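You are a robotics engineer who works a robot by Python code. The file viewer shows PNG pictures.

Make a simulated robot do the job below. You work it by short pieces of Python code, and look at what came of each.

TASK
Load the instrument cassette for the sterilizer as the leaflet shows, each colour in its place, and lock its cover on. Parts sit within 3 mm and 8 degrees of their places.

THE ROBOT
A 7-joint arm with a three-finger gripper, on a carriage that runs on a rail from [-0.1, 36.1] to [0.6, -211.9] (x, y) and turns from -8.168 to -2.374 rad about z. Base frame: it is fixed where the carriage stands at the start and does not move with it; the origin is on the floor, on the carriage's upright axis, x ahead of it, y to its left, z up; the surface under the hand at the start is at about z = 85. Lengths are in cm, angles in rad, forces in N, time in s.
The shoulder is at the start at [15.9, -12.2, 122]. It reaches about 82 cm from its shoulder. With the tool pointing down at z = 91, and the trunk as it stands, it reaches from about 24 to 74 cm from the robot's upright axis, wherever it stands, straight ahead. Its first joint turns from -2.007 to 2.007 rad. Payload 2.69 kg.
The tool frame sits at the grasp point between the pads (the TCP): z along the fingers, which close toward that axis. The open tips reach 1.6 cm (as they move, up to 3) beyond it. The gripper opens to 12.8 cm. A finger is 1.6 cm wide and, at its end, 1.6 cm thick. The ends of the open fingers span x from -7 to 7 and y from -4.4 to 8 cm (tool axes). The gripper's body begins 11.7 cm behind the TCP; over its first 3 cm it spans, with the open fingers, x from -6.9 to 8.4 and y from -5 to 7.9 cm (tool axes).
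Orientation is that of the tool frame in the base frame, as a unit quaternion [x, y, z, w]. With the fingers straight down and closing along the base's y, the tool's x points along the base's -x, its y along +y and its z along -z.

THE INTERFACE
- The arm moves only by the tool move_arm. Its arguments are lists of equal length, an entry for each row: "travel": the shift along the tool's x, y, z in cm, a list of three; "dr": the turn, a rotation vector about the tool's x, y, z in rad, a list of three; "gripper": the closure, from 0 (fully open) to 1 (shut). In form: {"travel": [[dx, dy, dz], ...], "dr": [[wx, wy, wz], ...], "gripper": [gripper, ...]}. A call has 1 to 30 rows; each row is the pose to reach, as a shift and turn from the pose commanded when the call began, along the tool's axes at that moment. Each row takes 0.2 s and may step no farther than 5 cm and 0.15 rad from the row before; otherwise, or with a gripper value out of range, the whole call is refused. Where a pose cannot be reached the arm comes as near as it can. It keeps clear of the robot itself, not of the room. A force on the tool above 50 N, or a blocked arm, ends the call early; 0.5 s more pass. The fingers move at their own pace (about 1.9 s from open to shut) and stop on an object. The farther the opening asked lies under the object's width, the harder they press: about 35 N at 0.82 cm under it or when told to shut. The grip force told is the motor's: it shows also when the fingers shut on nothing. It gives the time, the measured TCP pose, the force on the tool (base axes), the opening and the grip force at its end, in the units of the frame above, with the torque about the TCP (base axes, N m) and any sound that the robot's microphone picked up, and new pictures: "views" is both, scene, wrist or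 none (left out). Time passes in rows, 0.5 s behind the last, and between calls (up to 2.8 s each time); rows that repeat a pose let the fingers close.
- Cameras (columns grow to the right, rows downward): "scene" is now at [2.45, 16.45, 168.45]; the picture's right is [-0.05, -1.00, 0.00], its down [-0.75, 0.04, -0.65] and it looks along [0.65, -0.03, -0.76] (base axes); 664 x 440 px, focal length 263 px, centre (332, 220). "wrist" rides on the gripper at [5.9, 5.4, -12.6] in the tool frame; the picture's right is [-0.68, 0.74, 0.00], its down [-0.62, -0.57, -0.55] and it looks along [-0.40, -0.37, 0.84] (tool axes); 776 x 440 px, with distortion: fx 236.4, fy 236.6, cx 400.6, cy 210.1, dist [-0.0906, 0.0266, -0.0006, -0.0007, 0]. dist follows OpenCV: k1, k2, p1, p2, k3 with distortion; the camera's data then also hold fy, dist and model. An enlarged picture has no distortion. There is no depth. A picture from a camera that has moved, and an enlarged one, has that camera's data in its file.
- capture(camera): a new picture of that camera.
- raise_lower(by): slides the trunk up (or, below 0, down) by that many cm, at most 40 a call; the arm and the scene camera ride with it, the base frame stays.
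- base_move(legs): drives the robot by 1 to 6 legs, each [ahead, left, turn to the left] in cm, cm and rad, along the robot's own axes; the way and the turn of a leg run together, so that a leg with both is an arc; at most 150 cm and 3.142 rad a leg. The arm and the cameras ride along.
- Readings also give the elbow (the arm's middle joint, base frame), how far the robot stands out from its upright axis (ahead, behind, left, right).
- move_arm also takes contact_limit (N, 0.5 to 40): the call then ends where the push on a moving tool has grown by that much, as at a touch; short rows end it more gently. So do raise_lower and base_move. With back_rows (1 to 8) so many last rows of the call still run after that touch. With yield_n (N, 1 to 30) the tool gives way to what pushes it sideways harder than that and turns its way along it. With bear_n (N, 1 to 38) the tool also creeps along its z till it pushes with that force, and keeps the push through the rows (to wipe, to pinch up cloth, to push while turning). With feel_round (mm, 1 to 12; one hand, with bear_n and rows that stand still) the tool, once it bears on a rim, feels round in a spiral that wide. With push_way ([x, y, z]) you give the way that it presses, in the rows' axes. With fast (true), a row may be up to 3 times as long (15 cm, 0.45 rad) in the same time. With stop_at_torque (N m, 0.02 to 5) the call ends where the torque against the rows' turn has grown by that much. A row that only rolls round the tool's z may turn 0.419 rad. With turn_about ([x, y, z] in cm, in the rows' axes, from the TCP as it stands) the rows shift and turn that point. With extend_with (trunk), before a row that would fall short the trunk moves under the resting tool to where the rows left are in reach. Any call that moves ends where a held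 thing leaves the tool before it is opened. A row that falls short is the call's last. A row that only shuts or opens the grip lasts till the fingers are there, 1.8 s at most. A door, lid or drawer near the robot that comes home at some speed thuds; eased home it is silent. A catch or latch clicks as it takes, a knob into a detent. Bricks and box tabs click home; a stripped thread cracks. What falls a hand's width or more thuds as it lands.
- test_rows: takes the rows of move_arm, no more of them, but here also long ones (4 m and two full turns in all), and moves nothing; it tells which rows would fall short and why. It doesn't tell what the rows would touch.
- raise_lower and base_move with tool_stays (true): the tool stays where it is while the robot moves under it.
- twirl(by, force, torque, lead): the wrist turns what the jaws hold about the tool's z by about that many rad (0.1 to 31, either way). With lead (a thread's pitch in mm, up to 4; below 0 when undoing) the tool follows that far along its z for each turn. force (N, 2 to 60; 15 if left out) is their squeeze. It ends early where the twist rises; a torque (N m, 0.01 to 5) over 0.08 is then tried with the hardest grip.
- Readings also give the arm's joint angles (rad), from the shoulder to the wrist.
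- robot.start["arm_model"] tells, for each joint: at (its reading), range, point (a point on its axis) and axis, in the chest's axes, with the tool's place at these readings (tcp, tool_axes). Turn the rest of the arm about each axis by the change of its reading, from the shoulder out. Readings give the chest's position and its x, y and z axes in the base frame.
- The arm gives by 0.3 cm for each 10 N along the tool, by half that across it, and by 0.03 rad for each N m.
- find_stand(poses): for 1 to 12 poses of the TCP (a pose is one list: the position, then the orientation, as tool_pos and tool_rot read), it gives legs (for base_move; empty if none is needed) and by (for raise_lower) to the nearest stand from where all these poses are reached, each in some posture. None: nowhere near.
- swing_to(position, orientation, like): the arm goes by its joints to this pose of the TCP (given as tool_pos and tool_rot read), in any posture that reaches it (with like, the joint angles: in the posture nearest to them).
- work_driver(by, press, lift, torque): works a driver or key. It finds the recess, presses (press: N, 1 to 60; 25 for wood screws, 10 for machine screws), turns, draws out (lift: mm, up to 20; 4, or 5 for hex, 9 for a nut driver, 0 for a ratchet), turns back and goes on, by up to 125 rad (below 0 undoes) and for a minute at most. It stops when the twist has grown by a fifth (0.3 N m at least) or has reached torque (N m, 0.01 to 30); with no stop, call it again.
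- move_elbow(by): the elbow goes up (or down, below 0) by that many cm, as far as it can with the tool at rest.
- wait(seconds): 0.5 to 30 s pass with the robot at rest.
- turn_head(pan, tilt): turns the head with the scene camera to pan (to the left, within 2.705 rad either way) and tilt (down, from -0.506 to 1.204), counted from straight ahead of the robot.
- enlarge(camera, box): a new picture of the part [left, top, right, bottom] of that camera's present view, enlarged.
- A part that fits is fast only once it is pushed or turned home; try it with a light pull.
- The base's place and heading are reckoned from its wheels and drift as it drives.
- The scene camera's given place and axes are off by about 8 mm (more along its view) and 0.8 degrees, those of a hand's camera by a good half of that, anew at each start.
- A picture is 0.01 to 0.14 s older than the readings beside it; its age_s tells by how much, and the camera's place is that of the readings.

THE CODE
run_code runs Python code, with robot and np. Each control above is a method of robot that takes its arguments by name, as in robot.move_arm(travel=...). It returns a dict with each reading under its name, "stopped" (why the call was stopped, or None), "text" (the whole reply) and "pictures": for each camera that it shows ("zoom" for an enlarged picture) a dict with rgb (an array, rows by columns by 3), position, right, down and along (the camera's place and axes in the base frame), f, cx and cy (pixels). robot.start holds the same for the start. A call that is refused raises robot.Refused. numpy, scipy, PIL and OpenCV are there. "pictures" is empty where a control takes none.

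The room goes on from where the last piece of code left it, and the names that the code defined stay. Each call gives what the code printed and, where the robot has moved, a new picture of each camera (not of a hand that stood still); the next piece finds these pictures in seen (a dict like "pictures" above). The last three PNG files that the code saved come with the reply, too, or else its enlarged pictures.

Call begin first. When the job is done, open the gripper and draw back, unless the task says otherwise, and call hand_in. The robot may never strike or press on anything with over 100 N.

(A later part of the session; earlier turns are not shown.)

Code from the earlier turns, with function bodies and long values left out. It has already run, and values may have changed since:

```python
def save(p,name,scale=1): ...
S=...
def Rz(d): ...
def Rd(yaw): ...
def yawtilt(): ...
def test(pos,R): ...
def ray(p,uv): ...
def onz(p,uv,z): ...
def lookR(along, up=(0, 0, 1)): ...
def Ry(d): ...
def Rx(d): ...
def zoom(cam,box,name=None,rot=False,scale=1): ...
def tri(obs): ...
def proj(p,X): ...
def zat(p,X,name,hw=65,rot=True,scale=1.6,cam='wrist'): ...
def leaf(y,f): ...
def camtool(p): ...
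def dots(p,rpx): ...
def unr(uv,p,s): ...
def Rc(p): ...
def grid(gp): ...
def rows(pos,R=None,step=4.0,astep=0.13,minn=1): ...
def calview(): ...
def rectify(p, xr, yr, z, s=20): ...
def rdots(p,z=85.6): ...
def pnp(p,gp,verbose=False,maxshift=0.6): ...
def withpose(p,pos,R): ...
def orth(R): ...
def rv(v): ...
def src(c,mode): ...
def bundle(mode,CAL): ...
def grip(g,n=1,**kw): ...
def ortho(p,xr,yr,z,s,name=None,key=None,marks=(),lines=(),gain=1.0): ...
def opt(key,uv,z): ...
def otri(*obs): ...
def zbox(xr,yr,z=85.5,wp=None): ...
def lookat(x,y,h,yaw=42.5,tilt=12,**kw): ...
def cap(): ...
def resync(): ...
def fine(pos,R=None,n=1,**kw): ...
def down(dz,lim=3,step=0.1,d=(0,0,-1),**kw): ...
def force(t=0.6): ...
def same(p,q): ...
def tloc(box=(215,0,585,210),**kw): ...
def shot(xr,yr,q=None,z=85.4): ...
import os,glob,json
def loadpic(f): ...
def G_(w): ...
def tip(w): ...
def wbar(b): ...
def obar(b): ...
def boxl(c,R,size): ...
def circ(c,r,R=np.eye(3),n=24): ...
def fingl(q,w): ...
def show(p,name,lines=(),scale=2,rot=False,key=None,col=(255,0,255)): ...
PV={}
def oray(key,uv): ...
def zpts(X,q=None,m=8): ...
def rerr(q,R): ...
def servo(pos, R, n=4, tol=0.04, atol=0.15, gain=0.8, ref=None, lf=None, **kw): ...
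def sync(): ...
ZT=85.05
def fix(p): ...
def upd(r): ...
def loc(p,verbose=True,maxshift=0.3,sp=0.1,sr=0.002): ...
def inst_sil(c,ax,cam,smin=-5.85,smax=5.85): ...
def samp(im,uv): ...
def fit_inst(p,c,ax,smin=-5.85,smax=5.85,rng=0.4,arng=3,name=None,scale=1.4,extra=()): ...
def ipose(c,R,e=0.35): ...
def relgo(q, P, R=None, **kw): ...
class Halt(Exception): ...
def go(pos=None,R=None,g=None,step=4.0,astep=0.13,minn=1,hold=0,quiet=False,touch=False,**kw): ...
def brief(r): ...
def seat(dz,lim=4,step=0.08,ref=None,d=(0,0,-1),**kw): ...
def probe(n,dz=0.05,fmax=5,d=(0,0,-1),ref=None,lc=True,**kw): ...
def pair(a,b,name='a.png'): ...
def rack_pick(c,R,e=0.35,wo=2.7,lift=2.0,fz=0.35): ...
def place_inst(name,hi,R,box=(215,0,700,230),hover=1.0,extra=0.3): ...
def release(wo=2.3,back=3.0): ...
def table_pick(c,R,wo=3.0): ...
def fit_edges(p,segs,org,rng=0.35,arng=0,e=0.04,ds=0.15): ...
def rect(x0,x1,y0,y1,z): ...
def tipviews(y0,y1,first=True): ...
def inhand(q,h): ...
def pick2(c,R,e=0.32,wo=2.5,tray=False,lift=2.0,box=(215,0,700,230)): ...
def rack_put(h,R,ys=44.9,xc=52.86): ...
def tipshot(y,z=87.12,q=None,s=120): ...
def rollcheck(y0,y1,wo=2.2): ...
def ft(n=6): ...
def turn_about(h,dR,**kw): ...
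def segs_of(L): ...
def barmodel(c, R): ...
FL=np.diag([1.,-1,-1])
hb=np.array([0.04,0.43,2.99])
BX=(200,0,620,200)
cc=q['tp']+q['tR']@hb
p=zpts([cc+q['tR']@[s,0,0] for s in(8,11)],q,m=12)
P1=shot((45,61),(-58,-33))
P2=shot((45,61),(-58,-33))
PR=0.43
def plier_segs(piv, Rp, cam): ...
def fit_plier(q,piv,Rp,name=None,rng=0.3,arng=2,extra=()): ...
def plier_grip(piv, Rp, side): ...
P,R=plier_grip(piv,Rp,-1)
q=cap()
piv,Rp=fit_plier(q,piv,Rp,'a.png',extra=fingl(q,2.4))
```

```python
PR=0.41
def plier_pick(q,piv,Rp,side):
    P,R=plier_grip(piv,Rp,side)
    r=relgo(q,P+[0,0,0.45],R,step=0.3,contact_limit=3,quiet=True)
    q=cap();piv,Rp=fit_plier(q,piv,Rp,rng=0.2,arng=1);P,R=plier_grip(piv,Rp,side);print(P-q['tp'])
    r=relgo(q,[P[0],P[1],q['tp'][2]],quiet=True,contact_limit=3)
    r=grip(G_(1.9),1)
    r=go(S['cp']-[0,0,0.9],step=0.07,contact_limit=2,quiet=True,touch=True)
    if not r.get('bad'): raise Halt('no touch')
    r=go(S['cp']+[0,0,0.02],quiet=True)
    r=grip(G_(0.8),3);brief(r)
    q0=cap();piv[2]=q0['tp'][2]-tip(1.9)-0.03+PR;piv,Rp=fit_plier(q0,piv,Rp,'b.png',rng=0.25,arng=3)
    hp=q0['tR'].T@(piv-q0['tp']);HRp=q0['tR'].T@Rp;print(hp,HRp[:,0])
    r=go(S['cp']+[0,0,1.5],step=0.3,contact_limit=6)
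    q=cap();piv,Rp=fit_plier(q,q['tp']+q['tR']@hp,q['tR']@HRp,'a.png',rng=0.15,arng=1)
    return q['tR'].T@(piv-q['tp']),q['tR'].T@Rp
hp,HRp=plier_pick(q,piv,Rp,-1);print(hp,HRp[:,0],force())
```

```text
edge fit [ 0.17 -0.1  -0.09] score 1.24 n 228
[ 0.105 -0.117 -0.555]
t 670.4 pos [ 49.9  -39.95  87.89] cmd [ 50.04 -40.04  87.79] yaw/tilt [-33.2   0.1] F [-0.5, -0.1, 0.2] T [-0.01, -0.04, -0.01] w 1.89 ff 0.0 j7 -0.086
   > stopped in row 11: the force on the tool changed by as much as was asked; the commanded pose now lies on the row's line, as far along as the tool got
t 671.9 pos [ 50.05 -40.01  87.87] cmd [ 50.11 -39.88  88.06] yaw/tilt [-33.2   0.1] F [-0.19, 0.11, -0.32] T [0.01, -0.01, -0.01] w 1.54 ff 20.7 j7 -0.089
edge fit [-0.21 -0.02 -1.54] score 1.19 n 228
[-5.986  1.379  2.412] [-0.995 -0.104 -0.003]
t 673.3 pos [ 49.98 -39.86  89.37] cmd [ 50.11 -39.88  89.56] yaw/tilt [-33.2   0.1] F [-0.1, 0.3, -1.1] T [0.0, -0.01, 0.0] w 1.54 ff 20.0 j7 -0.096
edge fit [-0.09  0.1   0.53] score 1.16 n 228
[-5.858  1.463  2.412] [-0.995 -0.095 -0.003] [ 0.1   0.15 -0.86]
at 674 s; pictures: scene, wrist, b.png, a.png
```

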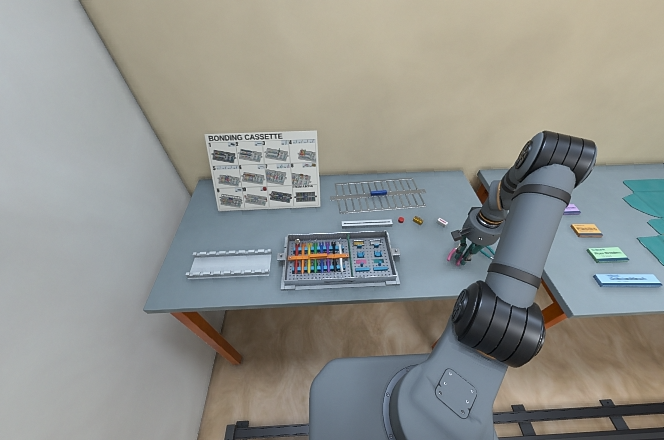

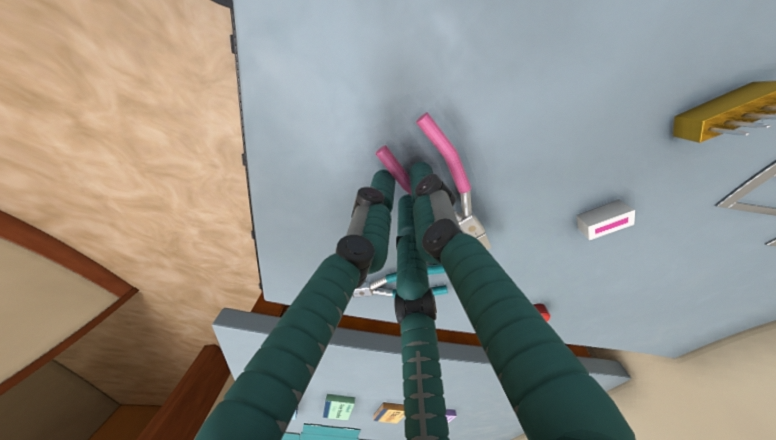

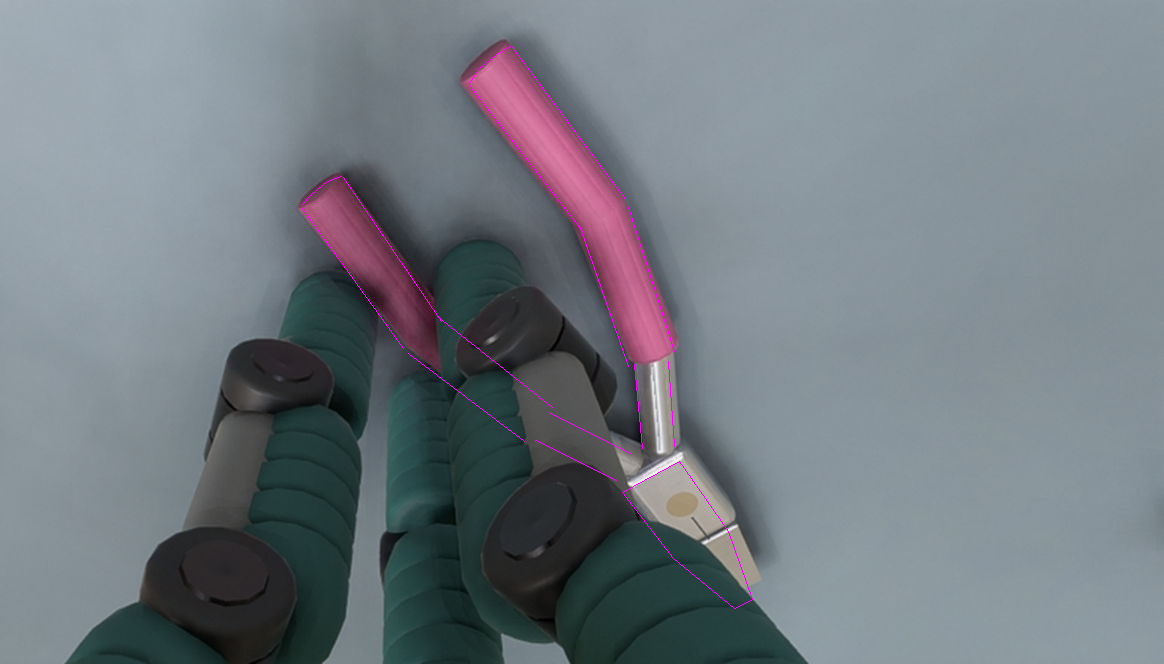

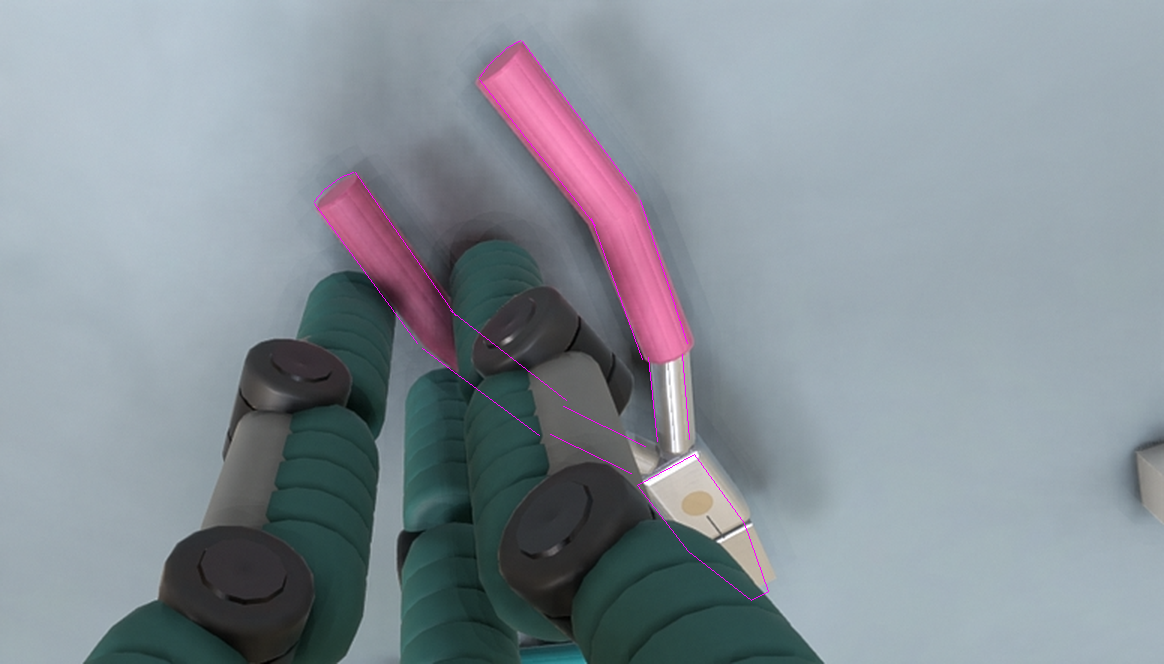

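```python
def tool_pt(key,uv,zt):
    p=PV[key][0];c,d=oray(key,uv);c=p['tR'].T@(c-p['tp']);d=p['tR'].T@d;return c+d*(zt-c[2])/d[2]
def plier_inhand(hp,HRp,uv):
    pv=tool_pt('h',uv,hp[2]-0.43);rear=hp-8.8*HRp[:,0];print('pivot',pv,'fit',hp,'length',np.linalg.norm((pv-rear)[:2]))
    pv[2]=hp[2];a=pv-rear;a[2]=0;a/=np.linalg.norm(a);up=np.array([0,0,-1.]);return pv,np.c_[a,np.cross(up,a),up]
hp,HRp=plier_inhand(hp,HRp,(697,503));print(HRp)
def plier_hover(hp,HRp,y,box=(215,0,600,220)):
    R=HRp.T;cs=np.array([54.03,y,86.25+0.42]);P=cs-R@hp;print(P,np.degrees(np.arctan2(-R[0,1],R[1,1])))
    r=go(P+[0,0,7],R,step=3,quiet=True)
    r=go(P+[0,0,3.0],R,step=1.2,hold=1,quiet=True)
    q=servo(P+[0,0,3.0],R,ref=hp,n=2,tol=0.08,atol=0.4,box=box)
    r=go(S['cp']-[0,0,1.75],step=0.2,contact_limit=2.5,quiet=True)
    q=servo(P+[0,0,1.25],R,ref=hp,n=5,tol=0.04,atol=0.4,box=box)
    piv,Rp=fit_plier(q,q['tp']+q['tR']@hp,q['tR']@HRp,'a.png',rng=0.06,arng=0);return q,P,R
r=go(S['cp']+[0,0,6],quiet=True,step=2)
q,P,R=plier_hover(hp,HRp,-5.46)
```

```text
pivot [-5.912  1.562  1.982] fit [-5.858  1.463  2.412] length 8.844409040099155
[[-0.997 -0.083  0.   ]
 [-0.083  0.997  0.   ]
 [ 0.     0.    -1.   ]]
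[48.269 -7.509 89.082] 4.77715970944203
  servo 0 err [ 0.058 -0.076 -0.112] rot [ 0.23  0.05 -0.25] nd 56
  servo 0 err [ 0.052 -0.081 -0.065] rot [ 0.26 -0.05 -0.27] nd 47
  servo 1 err [-0.011 -0.018 -0.061] rot [0.02 0.02 0.11] nd 48
edge fit [-0.04 -0.05  0.  ] score 1.32 n 228
at 682 s; pictures: scene, wrist, a.png
```

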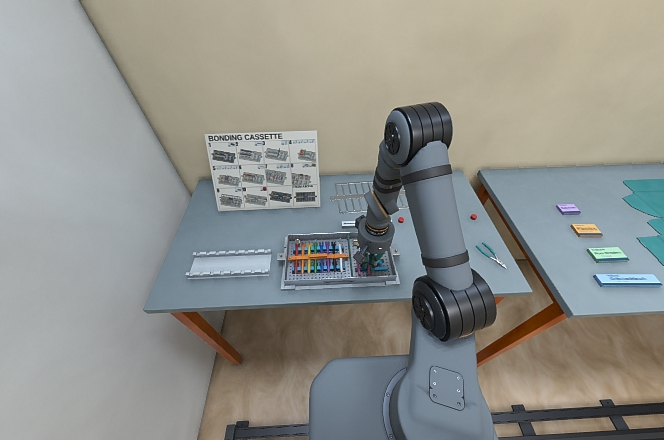

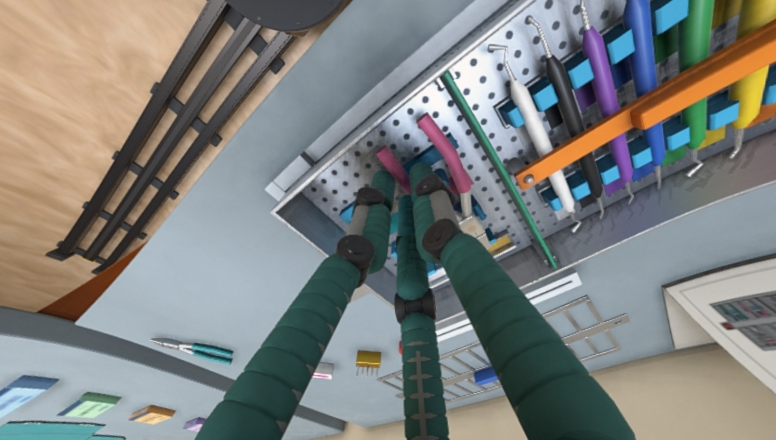

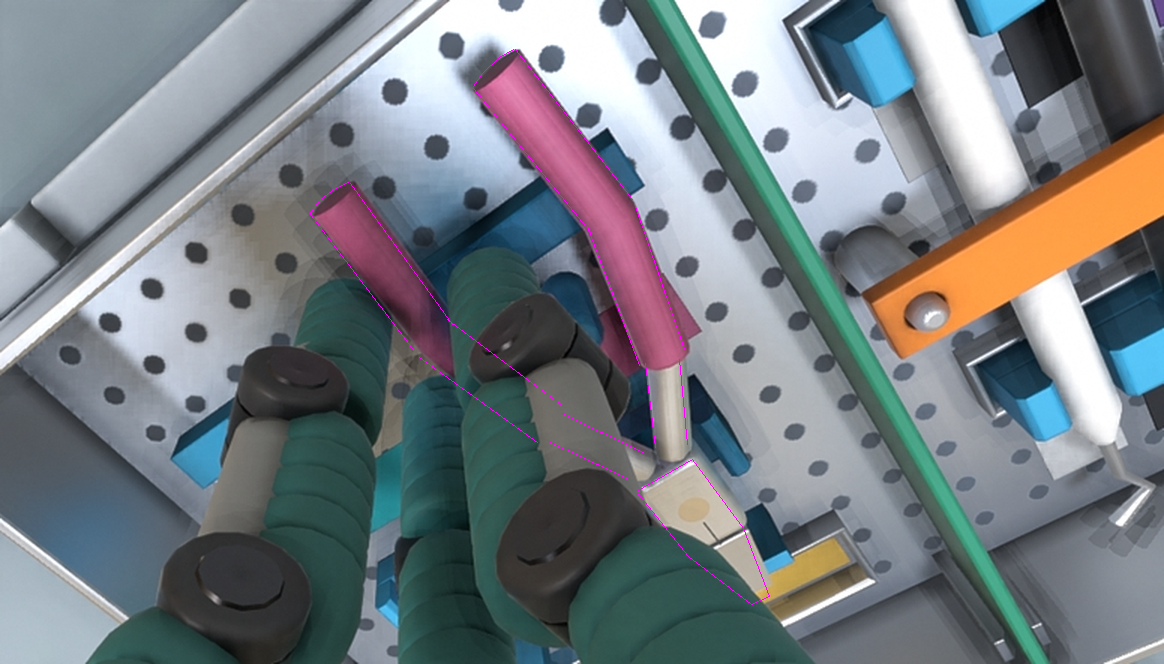

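```python
BP=(215,0,600,220)
q=seat(1.5,3,step=0.07,ref=hp,box=BP);print(ft(3))
piv,Rp=fit_plier(q,q['tp']+q['tR']@hp,q['tR']@HRp,'a.png',rng=0.06,arng=0)
```

```text
t 686.4 pos [48.16 -7.55 89.  ] cmd [48.24 -7.46 88.9 ] yaw/tilt [5.  0.2] F [-0.1, -0.1, 0.6] T [0.0, 0.03, -0.01] w 1.54 ff 20.2 j7 0.171
   > stopped in row 20: the force on the tool changed by as much as was asked; the commanded pose now lies on the row's line, as far along as the tool got
ref at [53.958 -5.435 86.705] F [-0.02  0.08  0.28] T [-0.01, -0.01, 0.0] nd 43
(array([ 0.127, -0.027,  0.13 ]), array([-0.003, -0.02 , -0.013]))
edge fit [-0.04 -0.05  0.  ] score 1.36 n 228
at 689 s; pictures: scene, wrist, a.png
```

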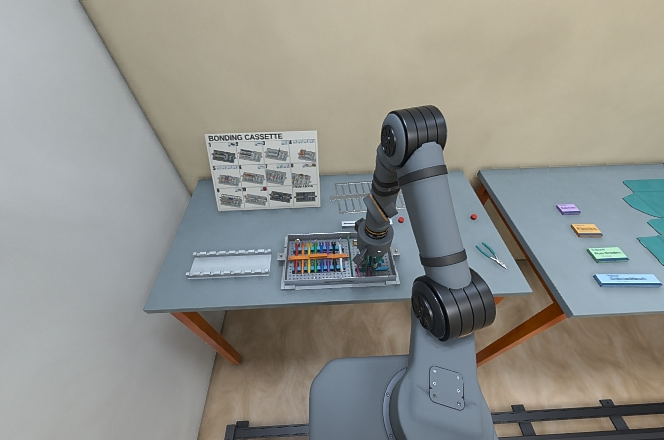

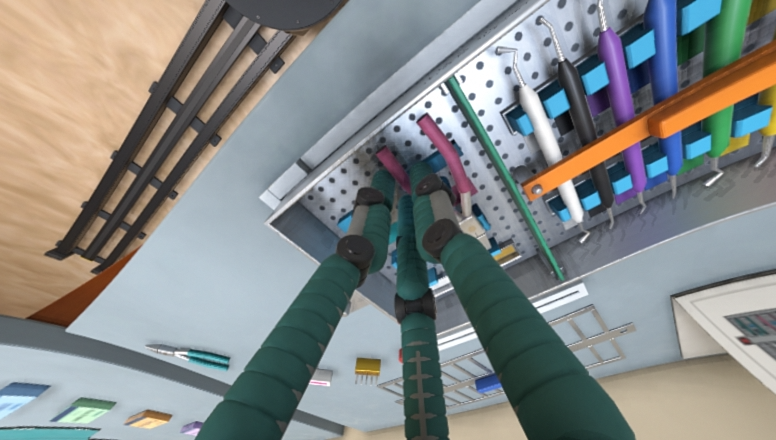

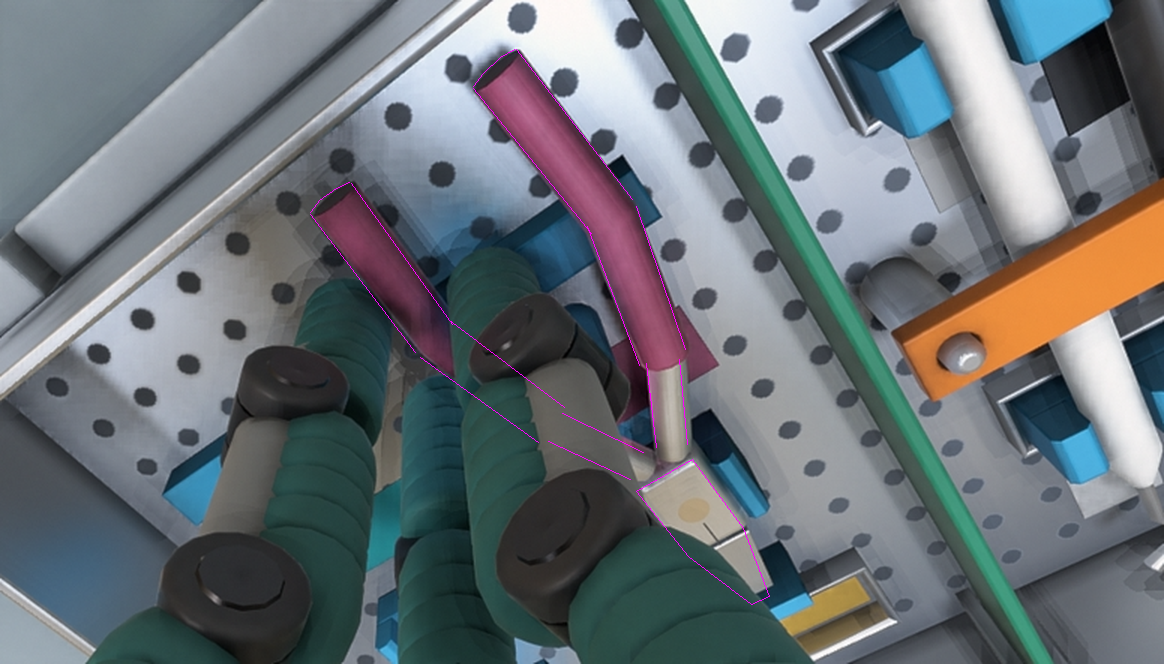

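```python
r=go(S['cp']+[0.05,0,0.02],quiet=True)
r=grip(G_(1.95),2);r=go(S['cp']+[0,0,3],step=0.4,contact_limit=3,quiet=True);r=go(S['cp']+[0,0,6],quiet=True)
r=go([56,-9,99],Ry(8)@Rd(42.5),g=0.1,hold=1,quiet=True)
r=upd(robot.base_move(legs=[[0,-22,0]],tool_stays=True));print(r['stopped'],r['robot x, y, heading'],r['chest position']);resync()
q=tloc(maxshift=0.55,sp=0.5,sr=0.01);p=shot((43,63),(-16,0),q)
ortho(p,(43,63),(-17,0),86.67,48,'a.png','a',lines=[list(s) for s in plier_segs([54.03,-5.46,86.67],np.eye(3),p['position'])])
```

```text
None [0.21, -32.0, -0.006] [0.08, -32.12, 121.46]
loc n 108 97 med 0.011 tp [56.132 -9.672 98.926] dpos [-0.077 -0.055 -0.009] drot [0.05 0.02 0.07]
at 700 s; pictures: scene, wrist, a.png
```

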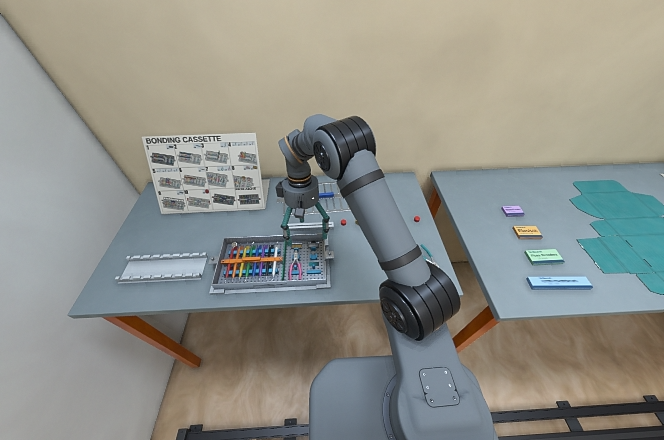

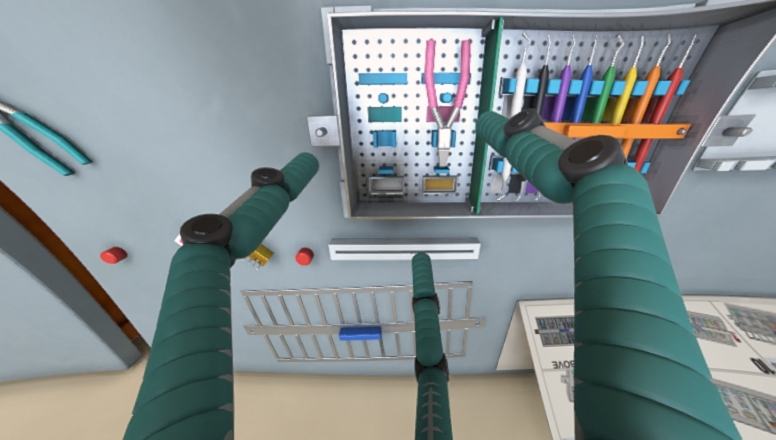

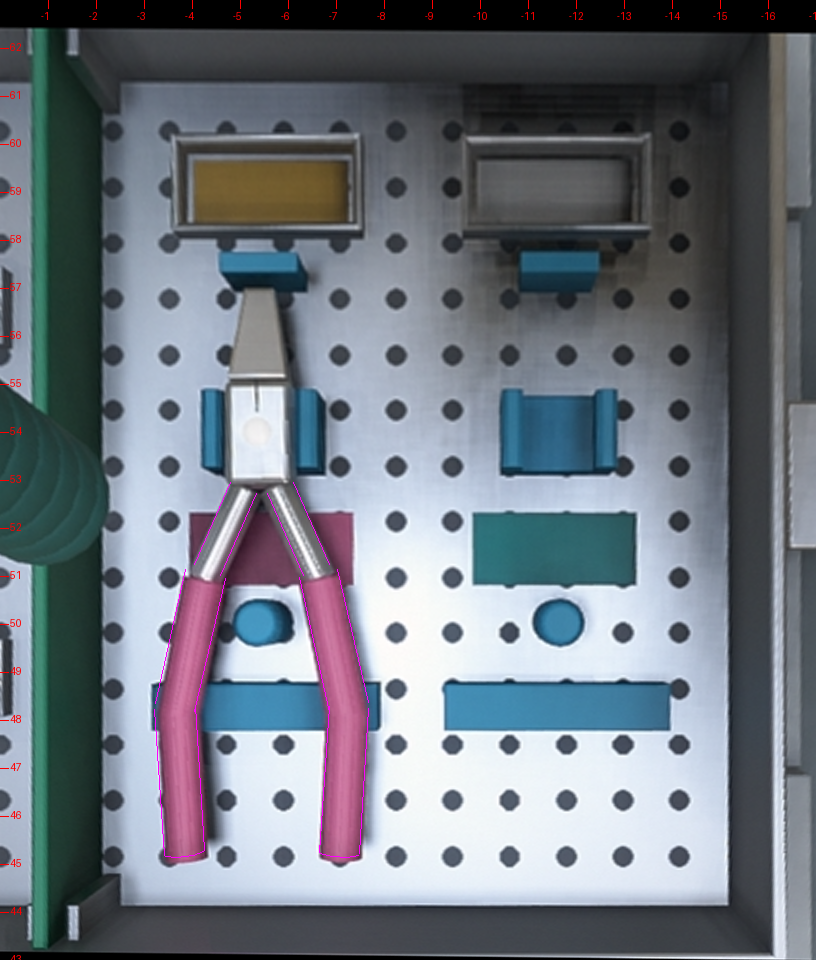

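```python
piv=np.array([49.16,-53.39,ZT+PR]);Rp=Rz(-154.5)
P,R=plier_grip(piv,Rp,1);print(P)
r=go(P+[0,0,8],R,g=G_(2.4),quiet=True)
r=go(P+[0,0,1.5],R,step=1.5,hold=1)
q=cap();piv,Rp=fit_plier(q,piv,Rp,'c.png',rng=0.4,extra=fingl(q,2.4));print(piv)
hp,HRp=plier_pick(q,piv,Rp,1);print(hp,HRp[:,0],force());os.remove('b.png')
```

```text
[ 55.248 -52.803  87.863]
t 703.8 pos [ 55.37 -52.97  89.14] cmd [ 55.25 -52.8   89.36] yaw/tilt [21.   0.3] F [0.9, -0.5, -0.6] T [-0.01, -0.04, -0.03] w 2.43 ff 0.1 j7 -0.815
edge fit [ 0.06 -0.03 -0.23] score 1.3 n 228
[ 49.213 -53.404  85.46 ]
edge fit [-0.07  0.03 -0.3 ] score 1.31 n 228
[-0.093 -0.022 -0.439]
t 708.4 pos [ 55.06 -52.92  87.97] cmd [ 55.08 -52.86  87.5 ] yaw/tilt [21.1  0.5] F [0.2, -0.3, 0.3] T [-0.01, 0.0, 0.02] w 1.85 ff 0.1 j7 -0.831
   > stopped in row 10: the force on the tool changed by as much as was asked; the commanded pose now lies on the row's line, as far along as the tool got
t 709.9 pos [ 55.1  -52.9   87.86] cmd [ 55.13 -52.72  88.02] yaw/tilt [21.1  0.6] F [-0.1, -0.04, 0.15] T [0.02, 0.01, 0.0] w 1.54 ff 20.4 j7 -0.833
edge fit [ 0.08 -0.14 -0.62] score 1.25 n 228
[5.811 1.677 2.393] [ 0.998 -0.06  -0.008]
t 711.3 pos [ 55.14 -53.02  89.41] cmd [ 55.13 -52.72  89.52] yaw/tilt [21.1  0.6] F [-0.6, -0.4, -0.8] T [-0.02, 0.04, 0.01] w 1.54 ff 20.6 j7 -0.84
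edge fit [-0.01 -0.   -0.13] score 1.2 n 228
[5.819 1.692 2.393] [ 0.998 -0.057 -0.008] [-0.23  0.19 -0.68]
at 712 s; pictures: scene, wrist, c.png, a.png
```

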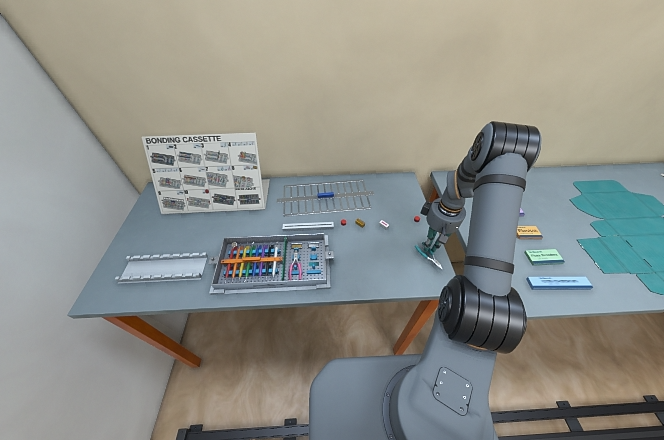

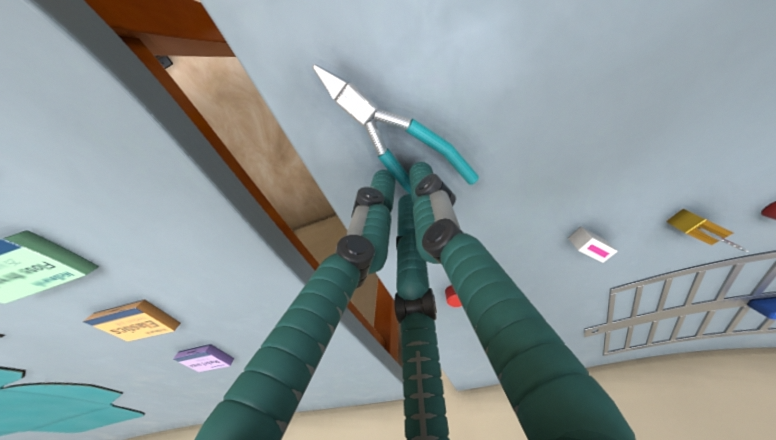

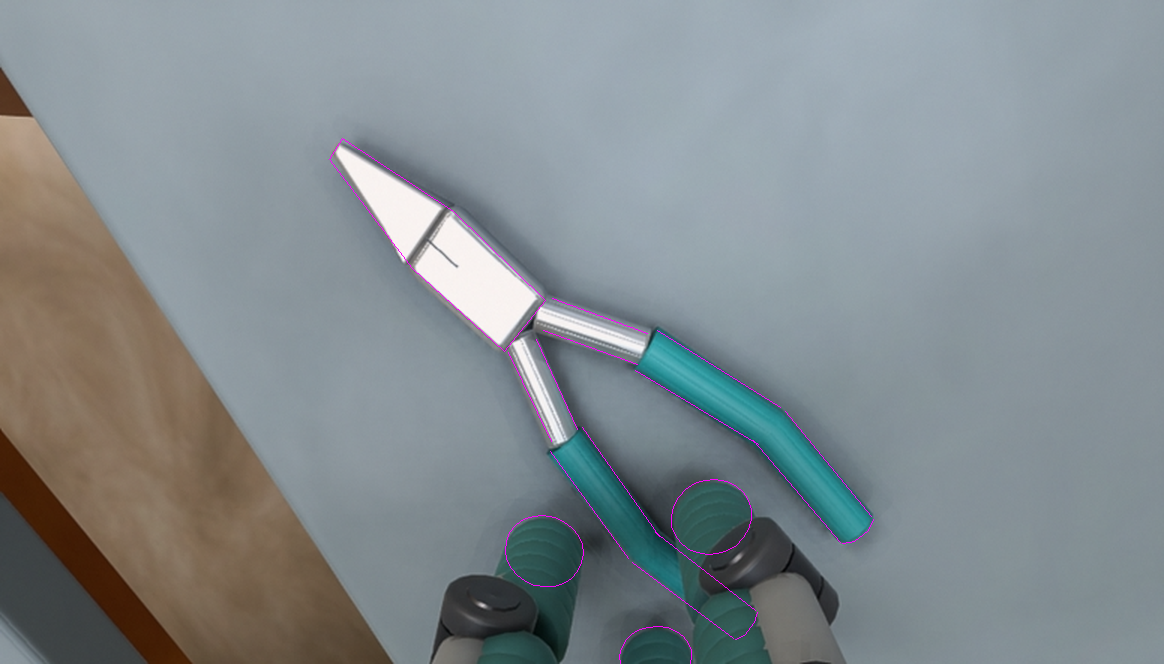

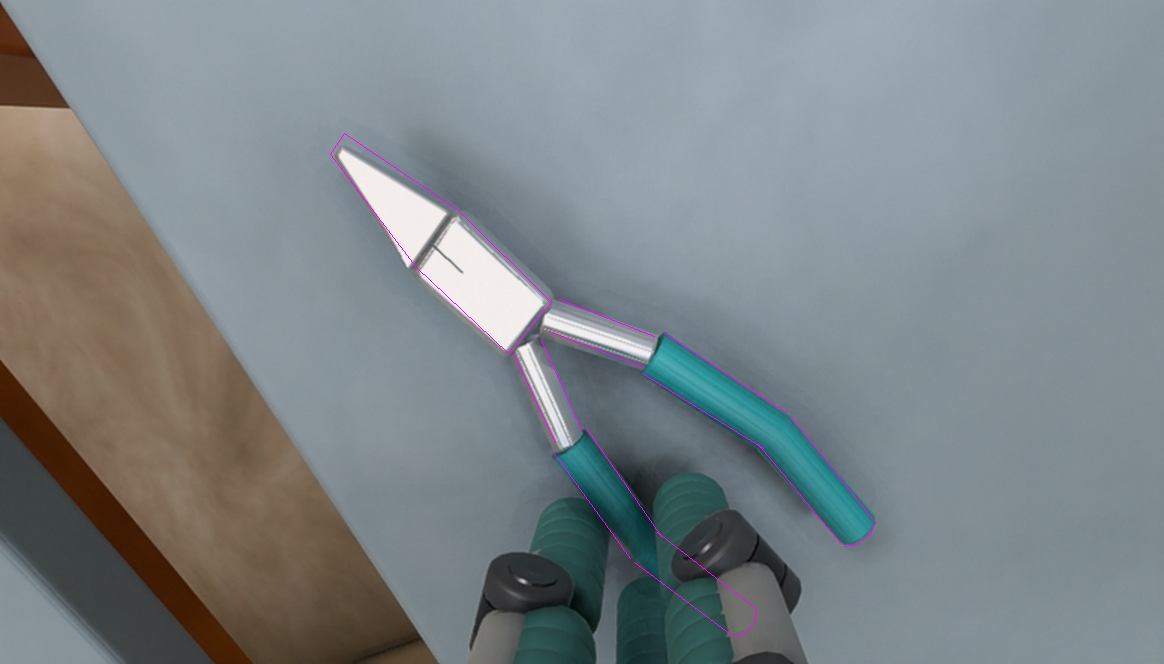

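```python
hp=hp+[-0.02,-0.06,0];HRp=Rz(-0.4)@HRp;hp[0]-=0.03
r=go(S['cp']+[0,0,7],quiet=True,step=2)
r=go([50,-22,97],Rd(100),quiet=True)
q,P,R=plier_hover(hp,HRp,-11.61,box=(250,0,700,230));print(S['last']['joint angles'])
```

```text
[48.397 -9.602 89.1  ] 176.31740173698614
  servo 0 err [ 0.033 -0.179 -0.306] rot [-0.27  0.03 -0.27] nd 44
  servo 1 err [ 0.037  0.054 -0.047] rot [-0.2   0.    0.26] nd 42
  servo 0 err [0.014 0.036 0.041] rot [-0.26  0.03  0.23] nd 41
edge fit [-0.03  0.    0.  ] score 1.18 n 228
[0.126, -0.869, 0.836, 1.878, -0.127, 0.51, -2.473]
at 723 s; pictures: scene, wrist, a.png
```

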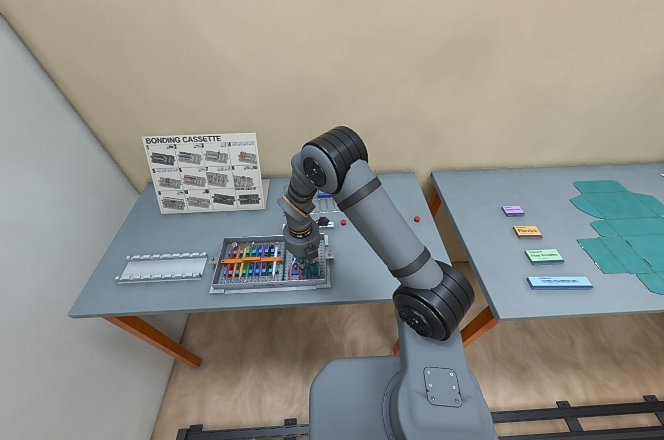

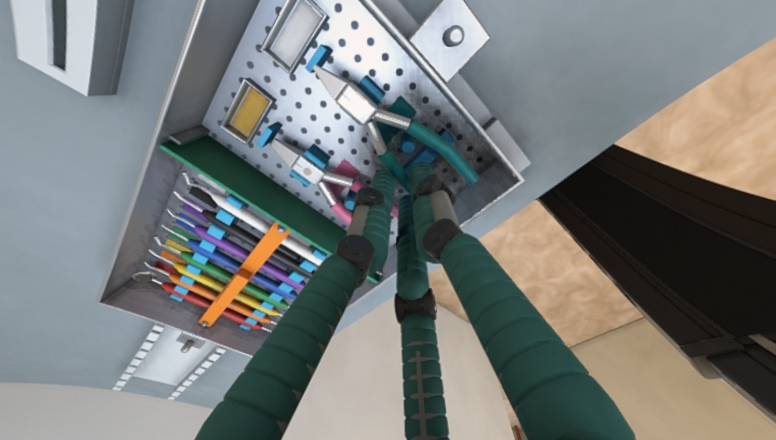

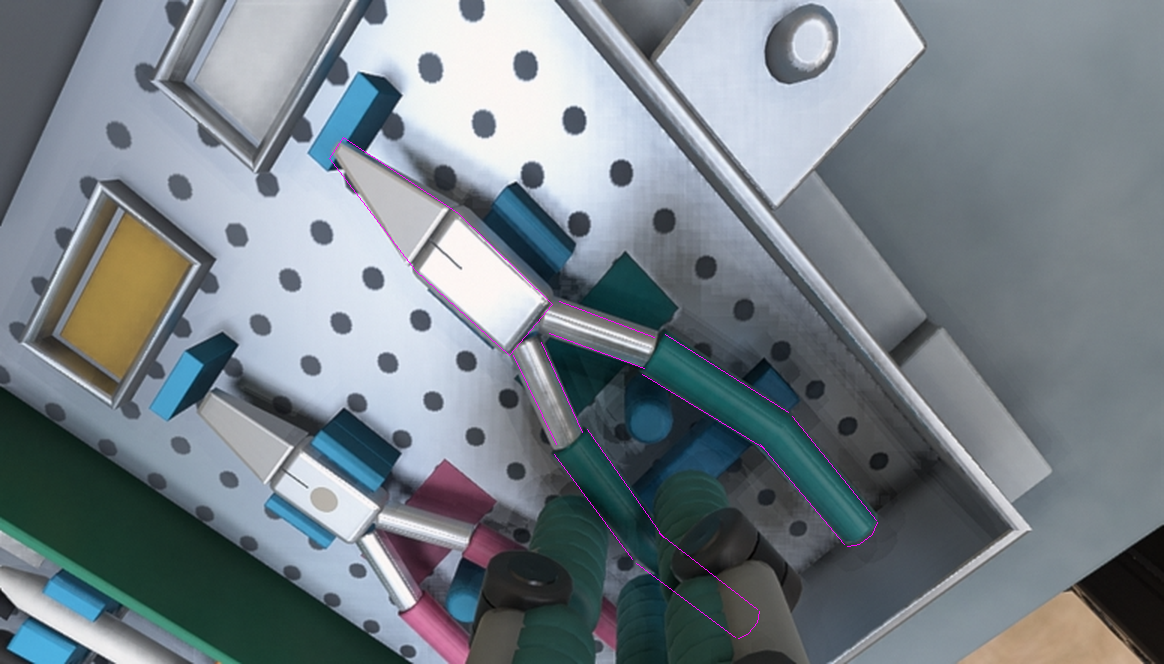

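```python
BP=(250,0,700,230)
q=seat(1.6,3,step=0.07,ref=hp,box=BP);print(ft(3))
piv,Rp=fit_plier(q,q['tp']+q['tR']@hp,q['tR']@HRp,'a.png',rng=0.06,arng=0)
```

```text
t 727.1 pos [48.36 -9.74 89.06] cmd [48.36 -9.49 89.  ] yaw/tilt [176.5   0.6] F [0.5, -0.2, -0.2] T [0.02, 0.02, 0.0] w 1.54 ff 20.6 j7 -2.463
   > stopped in row 20: the force on the tool changed by as much as was asked; the commanded pose now lies on the row's line, as far along as the tool got
ref at [ 54.077 -11.619  86.728] F [ 0.04 -0.55 -0.17] T [0.03, 0.0, -0.04] nd 38
(array([ 0.02 , -0.093,  0.083]), array([ 0.017,  0.04 , -0.02 ]))
edge fit [0.1  0.05 0.  ] score 1.13 n 228
at 729 s; pictures: scene, wrist, a.png
```

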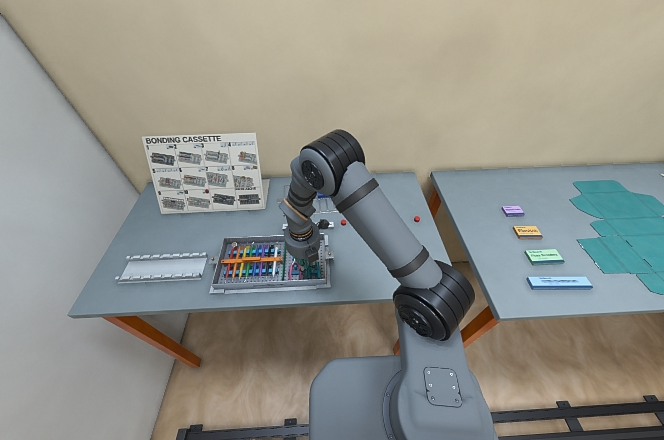

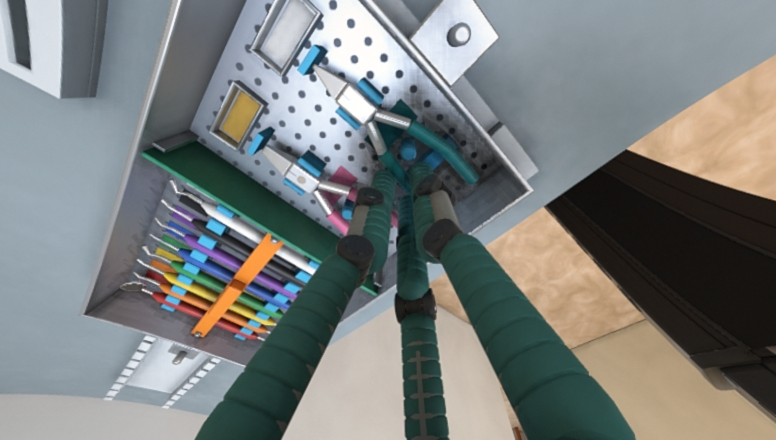

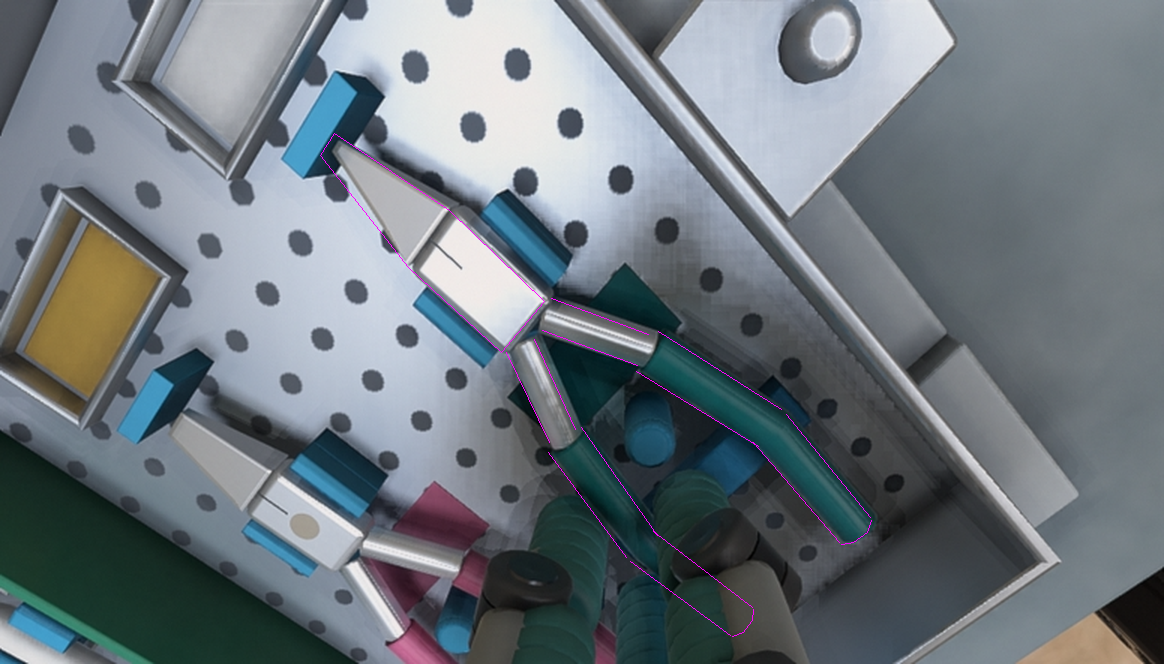

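```python
r=go(S['cp']+[0,0,0.02],quiet=True)
r=grip(G_(1.95),2);r=go(S['cp']+[0,0,3],step=0.4,contact_limit=3,quiet=True);r=go(S['cp']+[0,0,6],quiet=True)
r=go([54,-9,98],Rd(100),quiet=True)
r=go([61,-9,99],Ry(8)@Rd(42.5),g=0.05,hold=1,quiet=True)
q=tloc();p=shot((43,63),(-16,0),q)
ortho(p,(44,63),(-17,0),86.67,48,'c.png','a',lines=[list(s) for y in(-5.46,-11.61) for s in plier_segs([54.05,y,86.67],np.eye(3),p['position'])])
r=go([72,-35,97],Rd(42.5),g=0,hold=1,quiet=True)
K1=shot((64,75),(-44,-21));ortho(K1,(64,75),(-45,-20),ZT,56,'a.png','K1')
r=go([66,-27,97],Rd(42.5),g=0,hold=1,quiet=True)
K2=shot((64,75),(-44,-21));ortho(K2,(64,75),(-45,-20),ZT,56,'b.png','K2')
```

```text
loc n 86 79 med 0.012 tp [60.728 -9.217 98.923] dpos [-0.123  0.025 -0.097] drot [ 0.01  0.21 -0.05]
at 742 s; pictures: scene, wrist, c.png, a.png, b.png
```

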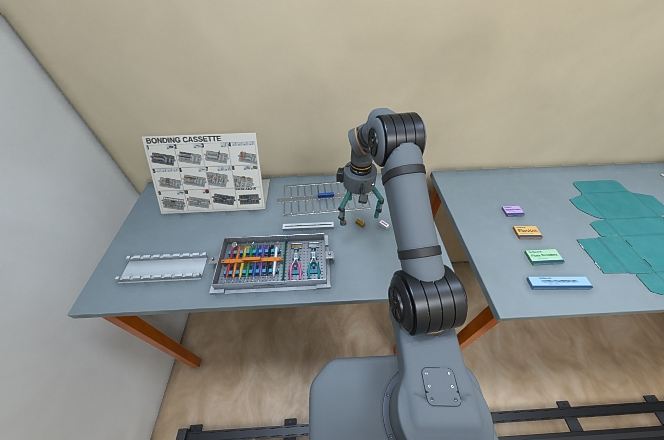

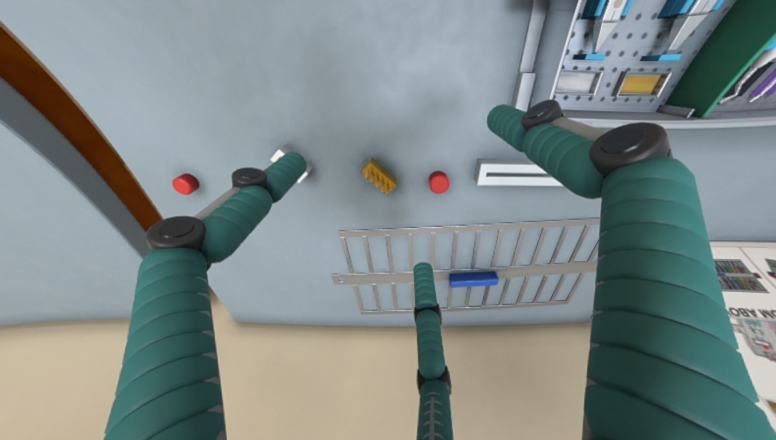

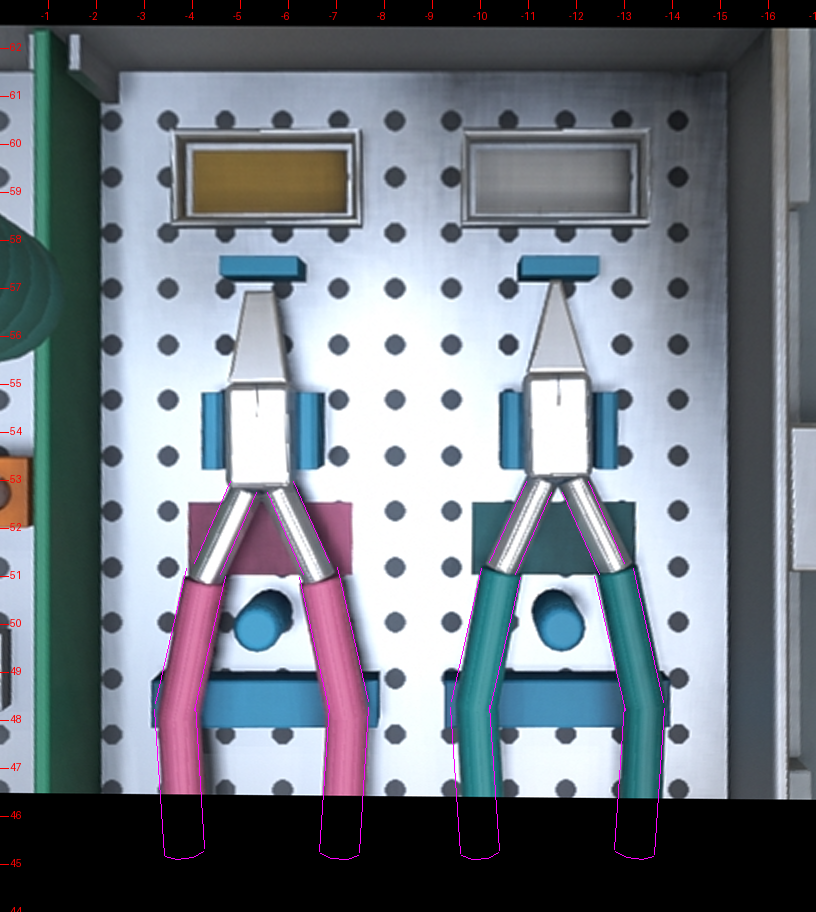

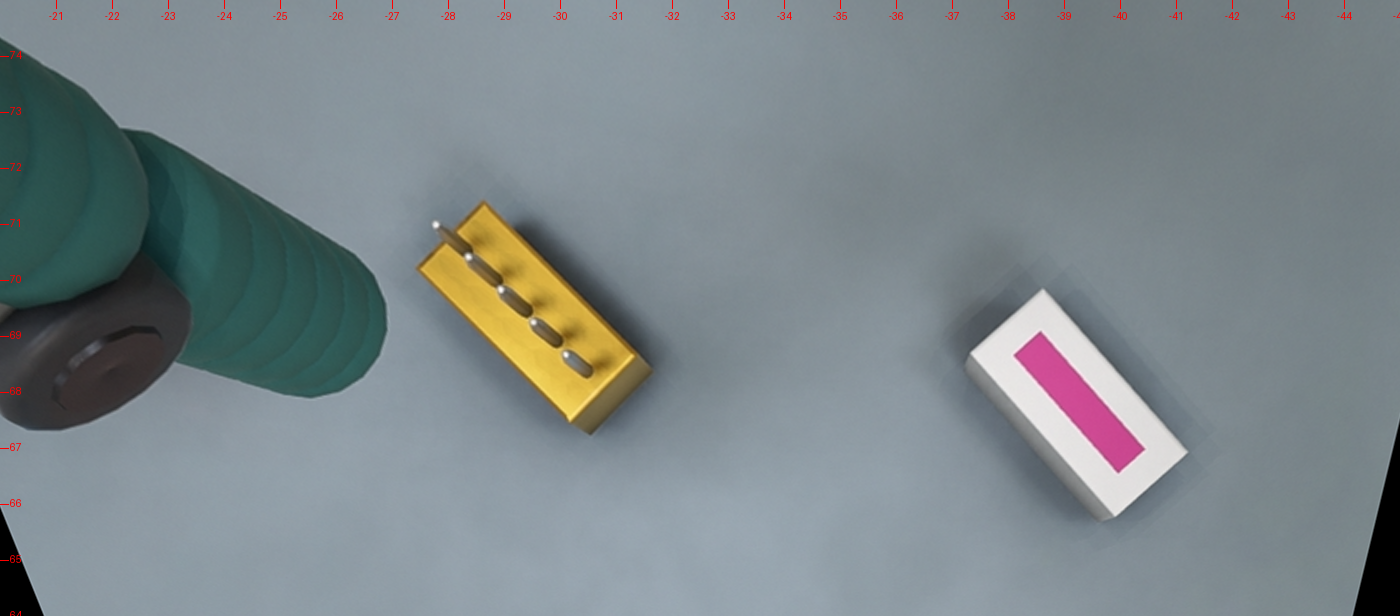

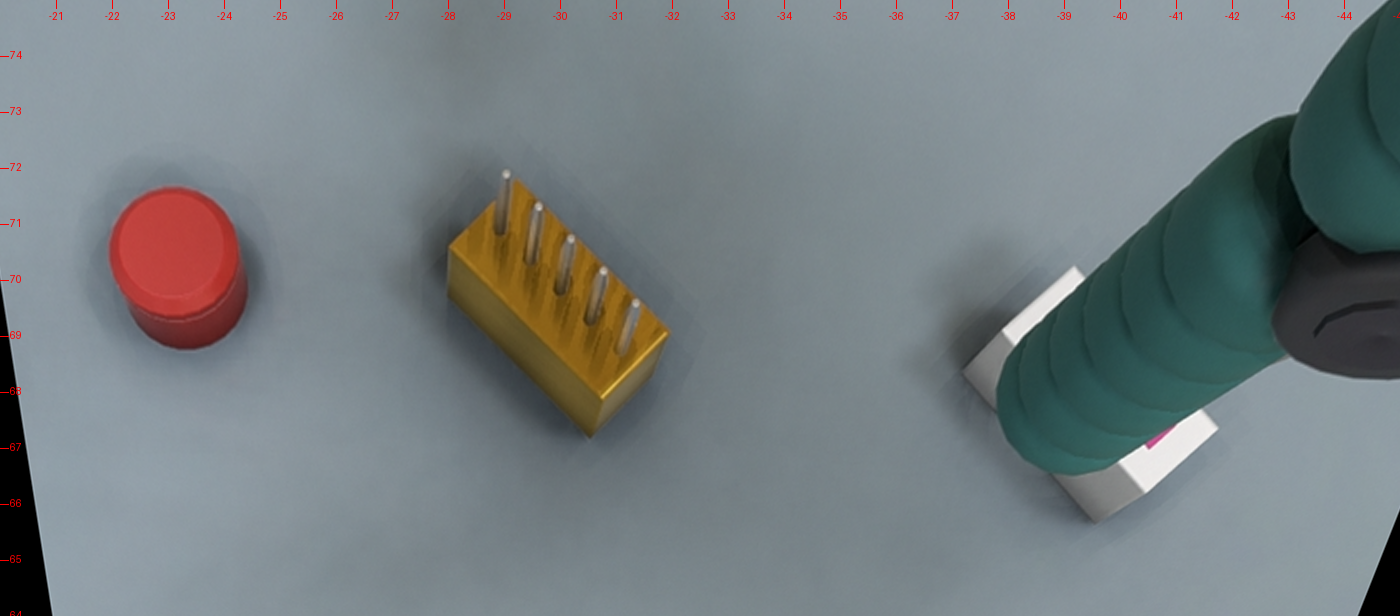

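```python
G4=[otri(('K1',a),('K2',b))[0] for a,b in [((416,268),(448,246)),((636,355),(668,334)),((568,420),(602,399))]];print(G4)
print('base',otri(('K1',(590,436)),('K2',(590,438))),'pin',otri(('K1',(566,354)),('K2',(636,302))),'white',otri(('K1',(1188,452)),('K2',(1218,428))),otri(('K1',(1115,517)),('K2',(1147,490))))
for n,c in(('gold',[(416,268),(485,201),(636,355),(568,420)]),('white',[(970,355),(1043,289),(1188,452),(1115,517)])):
    X=np.array([opt('K1',u,ZT+1.6) for u in c]);print(n,X.mean(0),[round(np.linalg.norm(X[i]-X[(i+1)%4]),2) for i in range(4)],np.degrees(np.arctan2(*(X[0]+X[1]-X[2]-X[3])[[1,0]])))
    globals()['c_'+n]=X.mean(0)
print('cap',opt('K2',(175,250),ZT+1.5))
```

```text
[array([ 69.82, -27.96,  86.6 ]), array([ 68.36, -31.63,  86.58]), array([ 67.26, -30.51,  86.64])]
base (array([ 67.21, -30.53,  85.  ]), array([0.01, 0.01])) pin (array([ 68.08, -30.83,  88.27]), array([0.01, 0.01])) white (array([ 66.77, -40.84,  86.58]), array([0.01, 0.01])) (array([ 65.68, -39.59,  86.71]), array([0.02, 0.02]))
gold [ 69.104 -29.797  86.65 ] [np.float64(1.6), np.float64(3.6), np.float64(1.57), np.float64(3.58)] 44.7177570637291
white [ 67.566 -39.012  86.65 ] [np.float64(1.64), np.float64(3.64), np.float64(1.63), np.float64(3.62)] 41.74277805933303
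cap [ 69.76  -23.397  86.55 ]
at 742 s; pictures: none, as the robot has not moved
```

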